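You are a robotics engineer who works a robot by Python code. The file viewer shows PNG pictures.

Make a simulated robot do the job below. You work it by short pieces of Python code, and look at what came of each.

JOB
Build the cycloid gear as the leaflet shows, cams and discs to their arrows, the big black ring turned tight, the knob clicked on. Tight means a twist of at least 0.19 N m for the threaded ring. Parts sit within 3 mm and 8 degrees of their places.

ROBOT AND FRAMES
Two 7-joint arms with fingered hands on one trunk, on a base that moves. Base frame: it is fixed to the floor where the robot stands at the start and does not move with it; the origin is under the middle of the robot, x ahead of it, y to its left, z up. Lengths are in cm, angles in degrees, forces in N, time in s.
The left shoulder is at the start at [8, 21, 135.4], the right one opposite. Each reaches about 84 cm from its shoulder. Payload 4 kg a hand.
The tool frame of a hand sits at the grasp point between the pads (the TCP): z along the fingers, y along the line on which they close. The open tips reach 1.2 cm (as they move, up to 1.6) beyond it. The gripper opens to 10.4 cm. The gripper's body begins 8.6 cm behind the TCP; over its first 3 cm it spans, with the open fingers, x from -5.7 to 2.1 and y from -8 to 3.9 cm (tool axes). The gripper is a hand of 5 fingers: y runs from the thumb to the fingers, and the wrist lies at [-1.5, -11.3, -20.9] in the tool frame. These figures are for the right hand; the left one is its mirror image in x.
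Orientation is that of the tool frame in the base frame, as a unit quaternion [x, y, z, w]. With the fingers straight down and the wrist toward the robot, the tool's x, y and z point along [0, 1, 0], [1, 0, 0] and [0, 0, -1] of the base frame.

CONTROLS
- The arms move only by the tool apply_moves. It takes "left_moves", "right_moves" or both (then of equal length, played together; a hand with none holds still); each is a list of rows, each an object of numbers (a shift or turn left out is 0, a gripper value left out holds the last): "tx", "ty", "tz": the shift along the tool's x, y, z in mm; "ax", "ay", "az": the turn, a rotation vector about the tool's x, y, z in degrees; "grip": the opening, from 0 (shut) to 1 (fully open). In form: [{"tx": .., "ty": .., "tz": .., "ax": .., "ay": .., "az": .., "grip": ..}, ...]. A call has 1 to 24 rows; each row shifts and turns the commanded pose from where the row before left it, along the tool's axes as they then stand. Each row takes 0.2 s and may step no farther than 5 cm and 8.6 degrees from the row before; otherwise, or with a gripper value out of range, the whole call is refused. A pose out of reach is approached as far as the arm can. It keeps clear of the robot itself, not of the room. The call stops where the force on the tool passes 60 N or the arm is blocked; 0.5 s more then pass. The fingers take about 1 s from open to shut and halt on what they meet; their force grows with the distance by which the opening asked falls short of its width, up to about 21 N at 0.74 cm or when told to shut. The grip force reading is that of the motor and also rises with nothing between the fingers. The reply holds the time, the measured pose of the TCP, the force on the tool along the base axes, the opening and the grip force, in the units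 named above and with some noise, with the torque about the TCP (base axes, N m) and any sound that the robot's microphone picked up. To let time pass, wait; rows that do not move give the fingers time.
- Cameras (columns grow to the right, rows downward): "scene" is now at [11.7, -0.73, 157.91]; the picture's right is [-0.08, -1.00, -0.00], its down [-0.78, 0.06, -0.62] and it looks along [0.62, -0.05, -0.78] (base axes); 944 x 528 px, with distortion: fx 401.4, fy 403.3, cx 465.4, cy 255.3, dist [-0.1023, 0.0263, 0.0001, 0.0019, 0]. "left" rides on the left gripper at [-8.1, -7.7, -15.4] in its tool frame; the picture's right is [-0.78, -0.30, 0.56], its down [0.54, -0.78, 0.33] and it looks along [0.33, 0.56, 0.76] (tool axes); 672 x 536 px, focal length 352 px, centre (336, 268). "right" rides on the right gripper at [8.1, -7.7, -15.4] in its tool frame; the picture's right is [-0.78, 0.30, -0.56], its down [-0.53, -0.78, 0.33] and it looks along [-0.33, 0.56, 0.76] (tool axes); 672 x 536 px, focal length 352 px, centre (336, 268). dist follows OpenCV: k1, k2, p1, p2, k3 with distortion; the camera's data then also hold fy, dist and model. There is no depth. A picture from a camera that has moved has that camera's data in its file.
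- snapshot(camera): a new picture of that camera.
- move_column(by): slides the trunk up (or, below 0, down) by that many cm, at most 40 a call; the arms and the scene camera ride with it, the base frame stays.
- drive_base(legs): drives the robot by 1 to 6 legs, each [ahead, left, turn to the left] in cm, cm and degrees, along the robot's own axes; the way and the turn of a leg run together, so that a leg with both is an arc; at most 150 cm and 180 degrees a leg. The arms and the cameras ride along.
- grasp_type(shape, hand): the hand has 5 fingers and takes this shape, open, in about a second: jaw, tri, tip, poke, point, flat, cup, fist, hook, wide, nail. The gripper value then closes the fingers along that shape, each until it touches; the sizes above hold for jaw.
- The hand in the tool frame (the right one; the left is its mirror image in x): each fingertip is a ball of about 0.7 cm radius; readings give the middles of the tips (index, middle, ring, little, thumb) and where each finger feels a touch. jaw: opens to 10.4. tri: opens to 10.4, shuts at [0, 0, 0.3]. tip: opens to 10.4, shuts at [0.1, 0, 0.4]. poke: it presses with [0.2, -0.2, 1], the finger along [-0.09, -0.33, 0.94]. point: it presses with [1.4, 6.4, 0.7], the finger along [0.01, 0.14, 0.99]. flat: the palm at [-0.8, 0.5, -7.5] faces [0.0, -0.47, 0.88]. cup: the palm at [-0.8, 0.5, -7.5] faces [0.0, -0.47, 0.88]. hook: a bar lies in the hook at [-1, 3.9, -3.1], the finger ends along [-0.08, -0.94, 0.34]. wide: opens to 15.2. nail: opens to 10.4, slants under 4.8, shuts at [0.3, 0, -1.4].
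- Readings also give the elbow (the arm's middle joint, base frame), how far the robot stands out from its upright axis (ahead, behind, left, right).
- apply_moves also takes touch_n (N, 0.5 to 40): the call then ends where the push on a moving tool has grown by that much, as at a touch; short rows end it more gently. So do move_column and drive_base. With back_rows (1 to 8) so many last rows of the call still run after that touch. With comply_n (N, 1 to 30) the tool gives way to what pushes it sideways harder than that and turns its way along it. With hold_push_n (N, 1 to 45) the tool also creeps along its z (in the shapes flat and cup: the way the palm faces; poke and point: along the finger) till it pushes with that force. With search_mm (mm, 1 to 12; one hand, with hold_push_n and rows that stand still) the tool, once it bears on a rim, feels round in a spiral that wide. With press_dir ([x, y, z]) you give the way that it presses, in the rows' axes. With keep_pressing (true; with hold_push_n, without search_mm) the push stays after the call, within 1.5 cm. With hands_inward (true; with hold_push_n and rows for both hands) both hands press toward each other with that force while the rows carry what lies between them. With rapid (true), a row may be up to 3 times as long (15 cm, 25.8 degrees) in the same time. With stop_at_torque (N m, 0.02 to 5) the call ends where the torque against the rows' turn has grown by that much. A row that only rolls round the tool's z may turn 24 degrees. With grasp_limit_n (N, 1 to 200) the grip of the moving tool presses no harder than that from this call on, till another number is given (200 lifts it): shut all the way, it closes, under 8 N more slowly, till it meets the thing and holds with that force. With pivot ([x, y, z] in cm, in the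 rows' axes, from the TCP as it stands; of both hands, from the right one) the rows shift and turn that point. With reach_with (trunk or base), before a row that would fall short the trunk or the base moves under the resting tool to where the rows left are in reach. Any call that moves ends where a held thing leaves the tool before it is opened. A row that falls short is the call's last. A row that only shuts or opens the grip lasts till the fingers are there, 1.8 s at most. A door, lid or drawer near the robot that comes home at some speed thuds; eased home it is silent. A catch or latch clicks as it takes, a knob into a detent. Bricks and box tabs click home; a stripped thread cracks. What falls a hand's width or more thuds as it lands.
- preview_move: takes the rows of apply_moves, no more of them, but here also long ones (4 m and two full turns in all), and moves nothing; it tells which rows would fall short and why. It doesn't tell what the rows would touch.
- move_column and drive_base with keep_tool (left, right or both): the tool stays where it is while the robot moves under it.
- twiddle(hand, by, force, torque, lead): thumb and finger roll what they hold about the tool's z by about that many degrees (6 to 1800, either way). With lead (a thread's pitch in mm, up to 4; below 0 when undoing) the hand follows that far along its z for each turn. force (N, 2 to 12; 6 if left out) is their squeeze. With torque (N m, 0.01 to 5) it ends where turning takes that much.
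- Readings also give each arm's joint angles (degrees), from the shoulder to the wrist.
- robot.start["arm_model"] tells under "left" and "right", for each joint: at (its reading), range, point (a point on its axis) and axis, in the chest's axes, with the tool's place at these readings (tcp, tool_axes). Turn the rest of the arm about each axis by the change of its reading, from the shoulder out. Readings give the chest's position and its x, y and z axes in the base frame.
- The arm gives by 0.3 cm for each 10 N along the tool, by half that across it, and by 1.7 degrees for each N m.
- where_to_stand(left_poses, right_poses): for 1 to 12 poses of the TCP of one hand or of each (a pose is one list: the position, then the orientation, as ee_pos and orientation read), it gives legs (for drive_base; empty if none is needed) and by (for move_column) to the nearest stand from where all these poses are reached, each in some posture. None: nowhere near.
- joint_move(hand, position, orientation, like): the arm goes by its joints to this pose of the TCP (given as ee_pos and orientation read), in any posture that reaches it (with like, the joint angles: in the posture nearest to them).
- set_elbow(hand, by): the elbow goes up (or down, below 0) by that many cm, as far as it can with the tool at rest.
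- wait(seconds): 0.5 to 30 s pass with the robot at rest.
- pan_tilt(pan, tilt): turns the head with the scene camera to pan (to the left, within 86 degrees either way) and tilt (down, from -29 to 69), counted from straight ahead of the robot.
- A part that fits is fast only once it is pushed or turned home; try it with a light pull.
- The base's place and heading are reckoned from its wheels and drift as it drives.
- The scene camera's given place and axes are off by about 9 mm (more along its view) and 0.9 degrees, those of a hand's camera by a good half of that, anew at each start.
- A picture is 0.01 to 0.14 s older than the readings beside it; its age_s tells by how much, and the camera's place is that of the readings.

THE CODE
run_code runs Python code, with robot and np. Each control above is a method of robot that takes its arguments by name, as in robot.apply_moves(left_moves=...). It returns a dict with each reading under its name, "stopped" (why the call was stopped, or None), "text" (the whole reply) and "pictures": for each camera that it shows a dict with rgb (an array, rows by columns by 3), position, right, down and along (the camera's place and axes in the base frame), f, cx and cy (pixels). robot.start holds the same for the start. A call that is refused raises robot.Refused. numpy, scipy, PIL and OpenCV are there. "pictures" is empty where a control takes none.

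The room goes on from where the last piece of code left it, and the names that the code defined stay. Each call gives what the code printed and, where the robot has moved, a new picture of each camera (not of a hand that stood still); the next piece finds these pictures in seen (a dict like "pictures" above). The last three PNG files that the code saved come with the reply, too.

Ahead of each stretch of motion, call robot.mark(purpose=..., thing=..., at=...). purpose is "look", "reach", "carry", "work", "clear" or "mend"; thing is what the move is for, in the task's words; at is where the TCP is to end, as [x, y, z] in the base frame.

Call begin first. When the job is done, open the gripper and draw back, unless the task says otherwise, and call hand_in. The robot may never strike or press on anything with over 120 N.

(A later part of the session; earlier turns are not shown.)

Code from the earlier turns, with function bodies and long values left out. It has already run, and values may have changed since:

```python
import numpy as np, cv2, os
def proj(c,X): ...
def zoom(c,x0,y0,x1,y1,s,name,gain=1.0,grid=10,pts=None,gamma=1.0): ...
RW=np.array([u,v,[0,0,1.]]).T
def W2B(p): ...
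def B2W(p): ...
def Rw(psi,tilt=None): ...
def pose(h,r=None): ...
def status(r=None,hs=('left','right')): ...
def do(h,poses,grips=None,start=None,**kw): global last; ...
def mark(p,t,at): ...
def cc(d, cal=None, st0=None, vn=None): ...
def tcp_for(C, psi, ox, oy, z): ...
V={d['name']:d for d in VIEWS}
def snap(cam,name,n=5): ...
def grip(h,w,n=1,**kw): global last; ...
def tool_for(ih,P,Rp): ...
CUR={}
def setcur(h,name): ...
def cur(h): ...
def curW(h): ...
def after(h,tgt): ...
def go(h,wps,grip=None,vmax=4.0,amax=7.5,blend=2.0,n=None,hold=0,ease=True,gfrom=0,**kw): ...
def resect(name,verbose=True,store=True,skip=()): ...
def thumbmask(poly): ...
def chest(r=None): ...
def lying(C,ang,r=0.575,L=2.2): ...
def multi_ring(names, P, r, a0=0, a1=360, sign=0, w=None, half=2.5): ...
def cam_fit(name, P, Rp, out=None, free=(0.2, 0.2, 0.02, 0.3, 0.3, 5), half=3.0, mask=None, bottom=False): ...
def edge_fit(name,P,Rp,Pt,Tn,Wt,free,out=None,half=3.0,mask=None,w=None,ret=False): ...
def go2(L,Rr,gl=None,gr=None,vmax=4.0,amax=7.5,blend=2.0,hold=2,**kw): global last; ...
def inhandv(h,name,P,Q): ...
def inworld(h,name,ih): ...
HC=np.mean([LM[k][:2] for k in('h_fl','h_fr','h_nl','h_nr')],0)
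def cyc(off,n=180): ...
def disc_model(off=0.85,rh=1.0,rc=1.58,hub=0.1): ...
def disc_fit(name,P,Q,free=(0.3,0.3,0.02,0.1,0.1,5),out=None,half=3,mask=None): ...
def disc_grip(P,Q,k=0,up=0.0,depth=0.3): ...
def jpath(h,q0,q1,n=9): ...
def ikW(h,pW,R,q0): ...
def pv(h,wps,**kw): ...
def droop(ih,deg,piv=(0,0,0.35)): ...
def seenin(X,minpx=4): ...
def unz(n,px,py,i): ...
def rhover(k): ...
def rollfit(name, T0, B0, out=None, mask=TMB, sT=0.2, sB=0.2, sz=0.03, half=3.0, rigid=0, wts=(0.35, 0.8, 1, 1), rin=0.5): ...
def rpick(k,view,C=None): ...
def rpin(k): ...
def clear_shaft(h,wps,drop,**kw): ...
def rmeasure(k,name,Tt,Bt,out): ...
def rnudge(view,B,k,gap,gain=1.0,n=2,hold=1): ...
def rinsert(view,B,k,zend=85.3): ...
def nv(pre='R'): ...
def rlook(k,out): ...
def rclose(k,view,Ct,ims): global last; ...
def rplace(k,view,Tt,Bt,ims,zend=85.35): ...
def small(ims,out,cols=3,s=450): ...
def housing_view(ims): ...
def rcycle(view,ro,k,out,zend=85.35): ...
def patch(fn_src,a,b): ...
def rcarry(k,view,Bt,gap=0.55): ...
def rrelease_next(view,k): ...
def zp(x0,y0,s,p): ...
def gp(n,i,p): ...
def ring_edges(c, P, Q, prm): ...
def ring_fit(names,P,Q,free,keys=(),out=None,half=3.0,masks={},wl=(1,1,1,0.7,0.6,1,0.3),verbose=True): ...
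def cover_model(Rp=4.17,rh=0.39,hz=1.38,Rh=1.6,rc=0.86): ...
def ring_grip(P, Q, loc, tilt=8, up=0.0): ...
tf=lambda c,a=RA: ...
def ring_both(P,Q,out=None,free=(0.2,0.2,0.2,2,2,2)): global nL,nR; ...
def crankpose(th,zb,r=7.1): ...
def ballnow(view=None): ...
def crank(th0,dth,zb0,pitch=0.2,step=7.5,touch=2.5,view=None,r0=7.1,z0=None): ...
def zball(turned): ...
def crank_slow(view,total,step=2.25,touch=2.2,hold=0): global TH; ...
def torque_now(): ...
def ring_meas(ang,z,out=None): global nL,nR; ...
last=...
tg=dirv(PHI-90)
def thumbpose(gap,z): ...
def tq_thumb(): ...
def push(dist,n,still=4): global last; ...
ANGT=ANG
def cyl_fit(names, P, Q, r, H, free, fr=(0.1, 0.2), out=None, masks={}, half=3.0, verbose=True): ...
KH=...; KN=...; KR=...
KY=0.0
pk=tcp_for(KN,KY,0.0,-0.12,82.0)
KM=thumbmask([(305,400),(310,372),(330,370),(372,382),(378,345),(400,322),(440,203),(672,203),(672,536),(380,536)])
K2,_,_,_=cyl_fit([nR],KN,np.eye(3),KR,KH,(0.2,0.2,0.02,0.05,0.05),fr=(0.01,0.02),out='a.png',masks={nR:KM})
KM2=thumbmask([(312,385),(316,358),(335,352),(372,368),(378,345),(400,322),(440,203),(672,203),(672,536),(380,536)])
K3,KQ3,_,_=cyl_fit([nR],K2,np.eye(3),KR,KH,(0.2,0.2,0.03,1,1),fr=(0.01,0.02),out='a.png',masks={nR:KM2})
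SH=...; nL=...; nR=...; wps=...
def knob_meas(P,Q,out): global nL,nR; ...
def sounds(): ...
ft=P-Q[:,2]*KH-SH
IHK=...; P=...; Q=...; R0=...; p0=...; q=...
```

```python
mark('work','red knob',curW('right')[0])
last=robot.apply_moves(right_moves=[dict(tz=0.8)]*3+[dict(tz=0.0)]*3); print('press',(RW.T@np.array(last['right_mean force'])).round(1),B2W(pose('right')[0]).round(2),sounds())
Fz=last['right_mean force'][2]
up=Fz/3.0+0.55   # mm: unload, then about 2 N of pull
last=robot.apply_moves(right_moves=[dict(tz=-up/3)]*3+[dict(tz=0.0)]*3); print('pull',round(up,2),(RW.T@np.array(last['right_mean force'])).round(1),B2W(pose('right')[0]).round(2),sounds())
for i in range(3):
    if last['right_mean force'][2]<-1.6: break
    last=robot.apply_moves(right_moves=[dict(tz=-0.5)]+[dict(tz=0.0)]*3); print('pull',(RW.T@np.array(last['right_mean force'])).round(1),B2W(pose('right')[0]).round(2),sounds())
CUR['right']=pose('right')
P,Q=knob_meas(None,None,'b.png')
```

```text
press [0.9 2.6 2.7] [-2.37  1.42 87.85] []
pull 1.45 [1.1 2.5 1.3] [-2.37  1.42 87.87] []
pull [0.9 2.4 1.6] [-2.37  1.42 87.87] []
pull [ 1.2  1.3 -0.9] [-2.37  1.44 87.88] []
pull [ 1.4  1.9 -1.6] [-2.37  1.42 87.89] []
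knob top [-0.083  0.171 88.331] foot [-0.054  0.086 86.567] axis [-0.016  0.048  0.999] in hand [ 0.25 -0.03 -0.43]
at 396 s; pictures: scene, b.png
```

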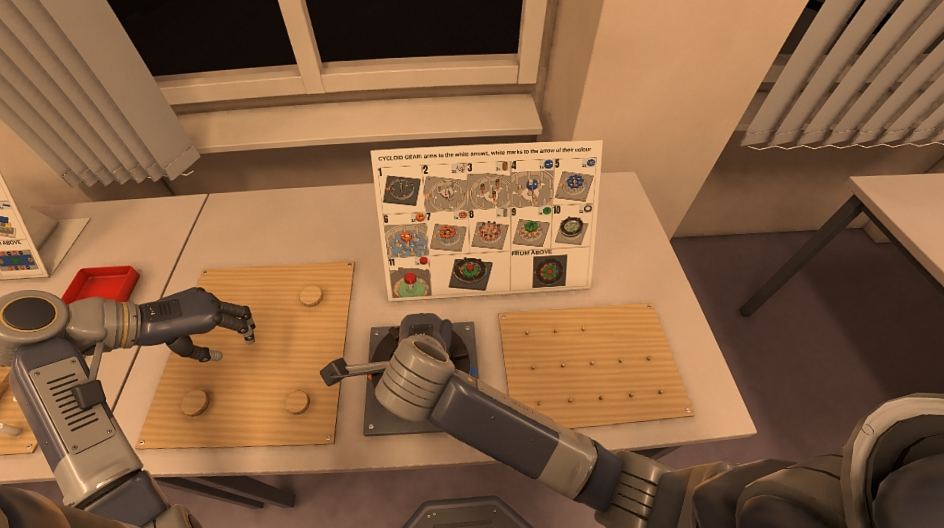

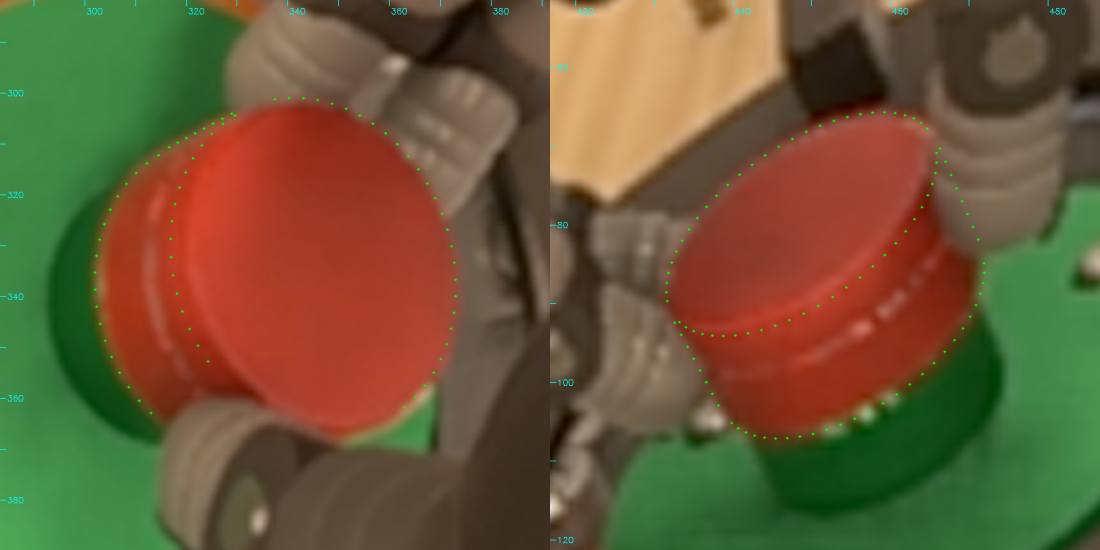

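```python
setcur('right',nR); p0,R0=curW('right')
Rpark=(np.array([-7,-17,97.]),Rw(25,[-6,0,0]))
mark('clear','red knob',Rpark[0])
grip('right',4.8,n=1)
wps=[(p0+[0,0,3.6],RW@R0),(p0+[-1.2,-4,6.5],Rw(6)),Rpark]
print(pv('right',wps,vmax=3.3,blend=1.2))
go('right',wps,vmax=3.3,blend=1.2,grip=7.0,gfrom=2,hold=2); status(); print(sounds())
P,Q,ANG=ring_meas(ANGT,83.15,None)
K,KQ,_,_=cyl_fit([nR,nL],SH+[0,0,88.25],np.eye(3),KR,KH,(0.2,0.2,0.2,3,3),fr=(0.01,0.02),out='a.png'); print(K-SH)
ims=[]; housing_view(ims); uv=proj(cc(nR),np.r_[HC[:2],85])[0]
ims.append(zoom(V[nR],uv[0]-125,uv[1]-125,uv[0]+125,uv[1]+125,3,None,gamma=0.6,grid=0)); ims.append(zoom(V[nL],370,0,570,200,4,None,gamma=0.6,grid=0)); small(ims,'b.png',3,650)
```

```text
('every row is in reach', 9)
left W [-1.89 30.09 94.97] yaw -57.7 z [ 0.089 -0.151 -0.985] F [ 0.2 -0.2  0.8] M [ 0.03 -0.02 -0.02] w 3.96 gf 0.0 tri q [68.9, 25.8, -30.5, 91.7, 64.5, -108.9, -74.7]
   tips [[-0.86, 2.72, 0.41], [0.84, 2.7, 0.38], [2.47, -0.66, -5.57], [3.7, -0.95, -6.16], [0.07, -2.81, 0.31]] {'left_mean force': [-0.01, 0.42, -0.12]}
right W [ -7.27 -17.1   97.25] yaw 24.7 z [ 0.094  0.045 -0.995] F [ 0.6 -0.5 -1. ] M [-0.02 -0.01  0.  ] w 6.93 gf 0.0 tri q [16.7, -18.0, -16.8, 138.9, 12.5, -82.2, -23.2]
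   tips [[0.94, 4.21, 0.37], [-0.82, 4.19, 0.44], [-2.5, -0.66, -5.58], [-3.65, -0.8, -6.14], [-0.01, -4.34, 0.3]] {'right_mean force': [-0.14, -0.18, 0.32], "right joints allow a turn about the tool's z of": [70.0, -60.0]}
t 399.9 stopped None {}
[]
ring [-0.008 -0.003 83.148] ang -201.2 axis [-0.001 -0.007  1.   ]
['R178', 'L179'] top [-2.321  1.43  88.218] axis [-0.022  0.033  0.999] r 1.776 H 1.791
[-0.021 -0.035 88.218]
at 400 s; pictures: scene, right, a.png, b.png
```

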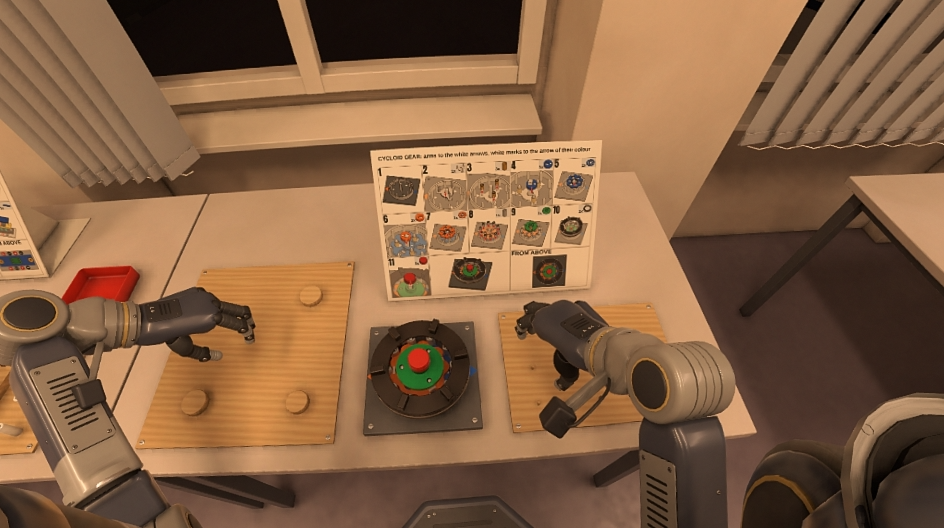

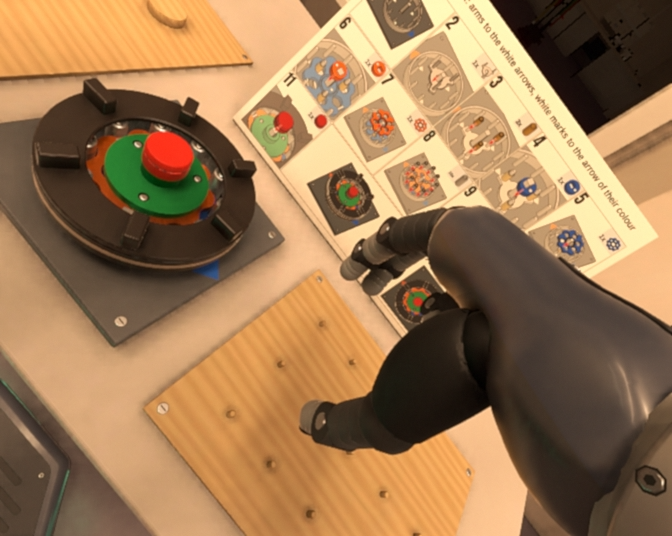

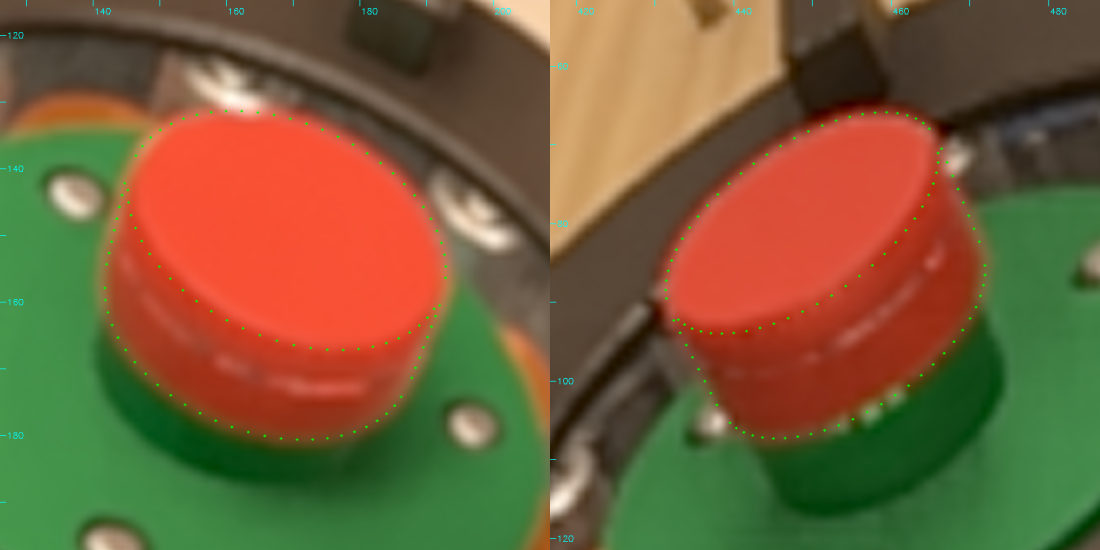

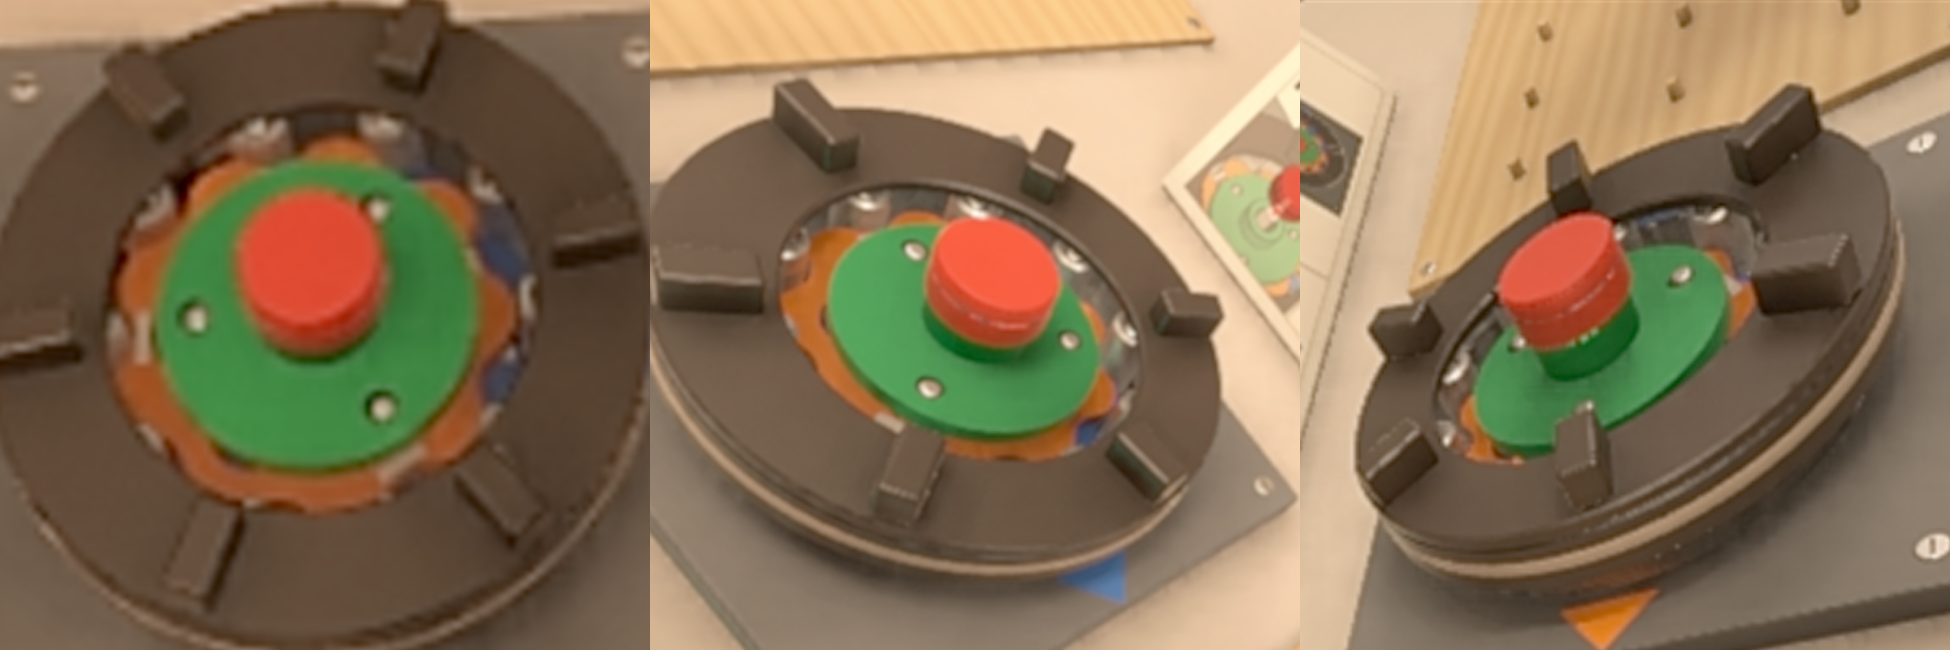

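```python
from PIL import Image
for cam in ["scene","left","right"]:
    r = robot.snapshot(camera=cam)
    p = r["pictures"][cam]
    im = Image.fromarray(np.asarray(p["rgb"]).astype(np.uint8))
    im = im.resize((int(im.width*1.5), int(im.height*1.5)), Image.LANCZOS)
    im.save(f"final_{cam}.png")
print(r["text"][:2500])
```

```text
taken
at 400 s; pictures: final_scene.png, final_left.png, final_right.png
```

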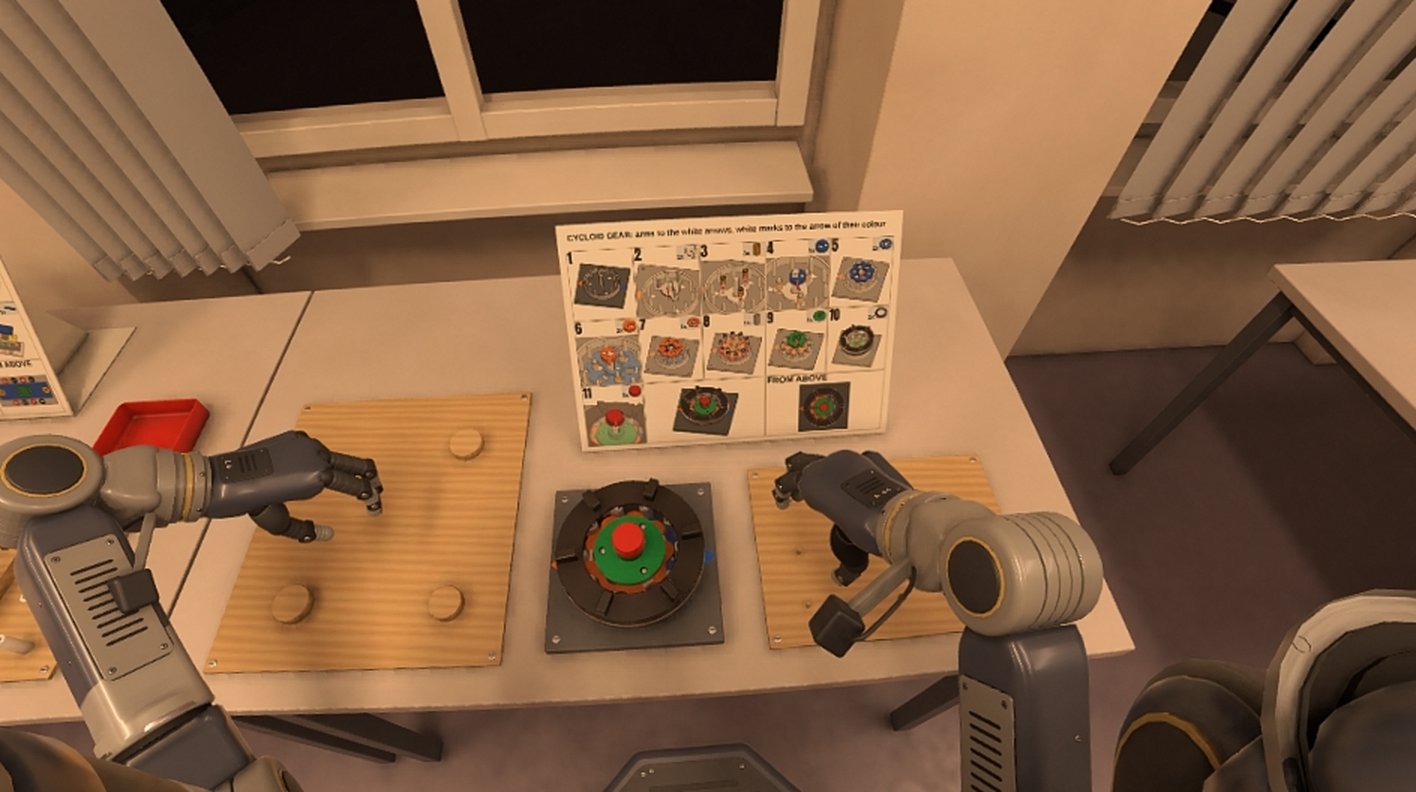

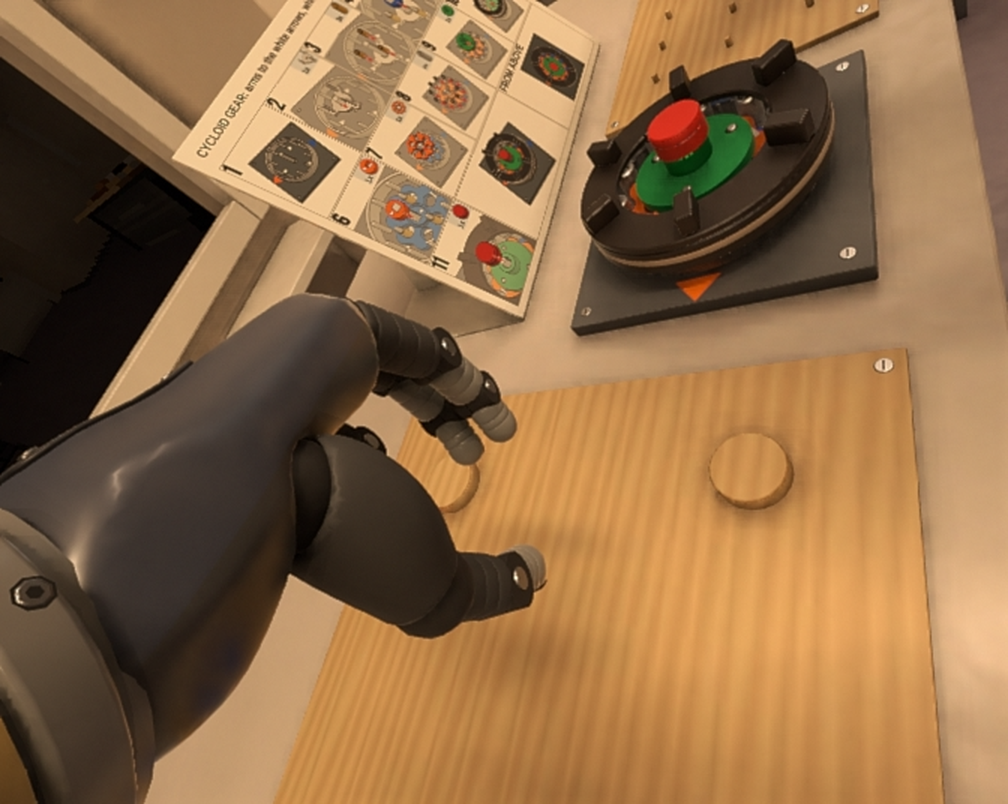

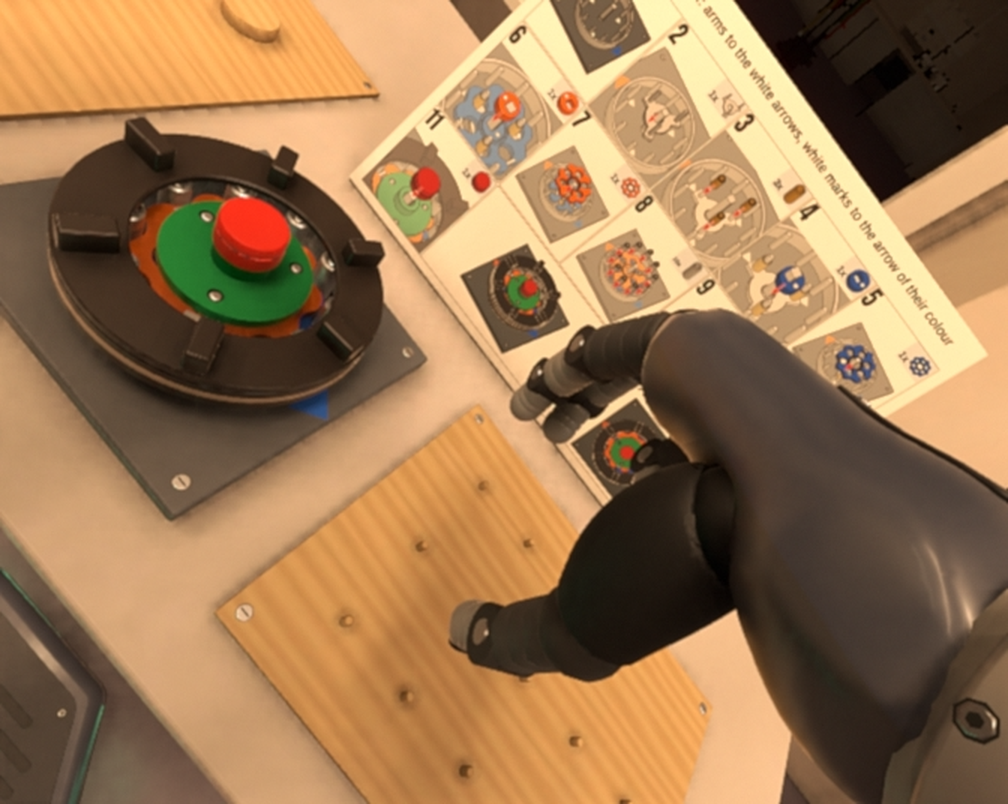

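Request:
hand_in()

```text
Handed in.
```

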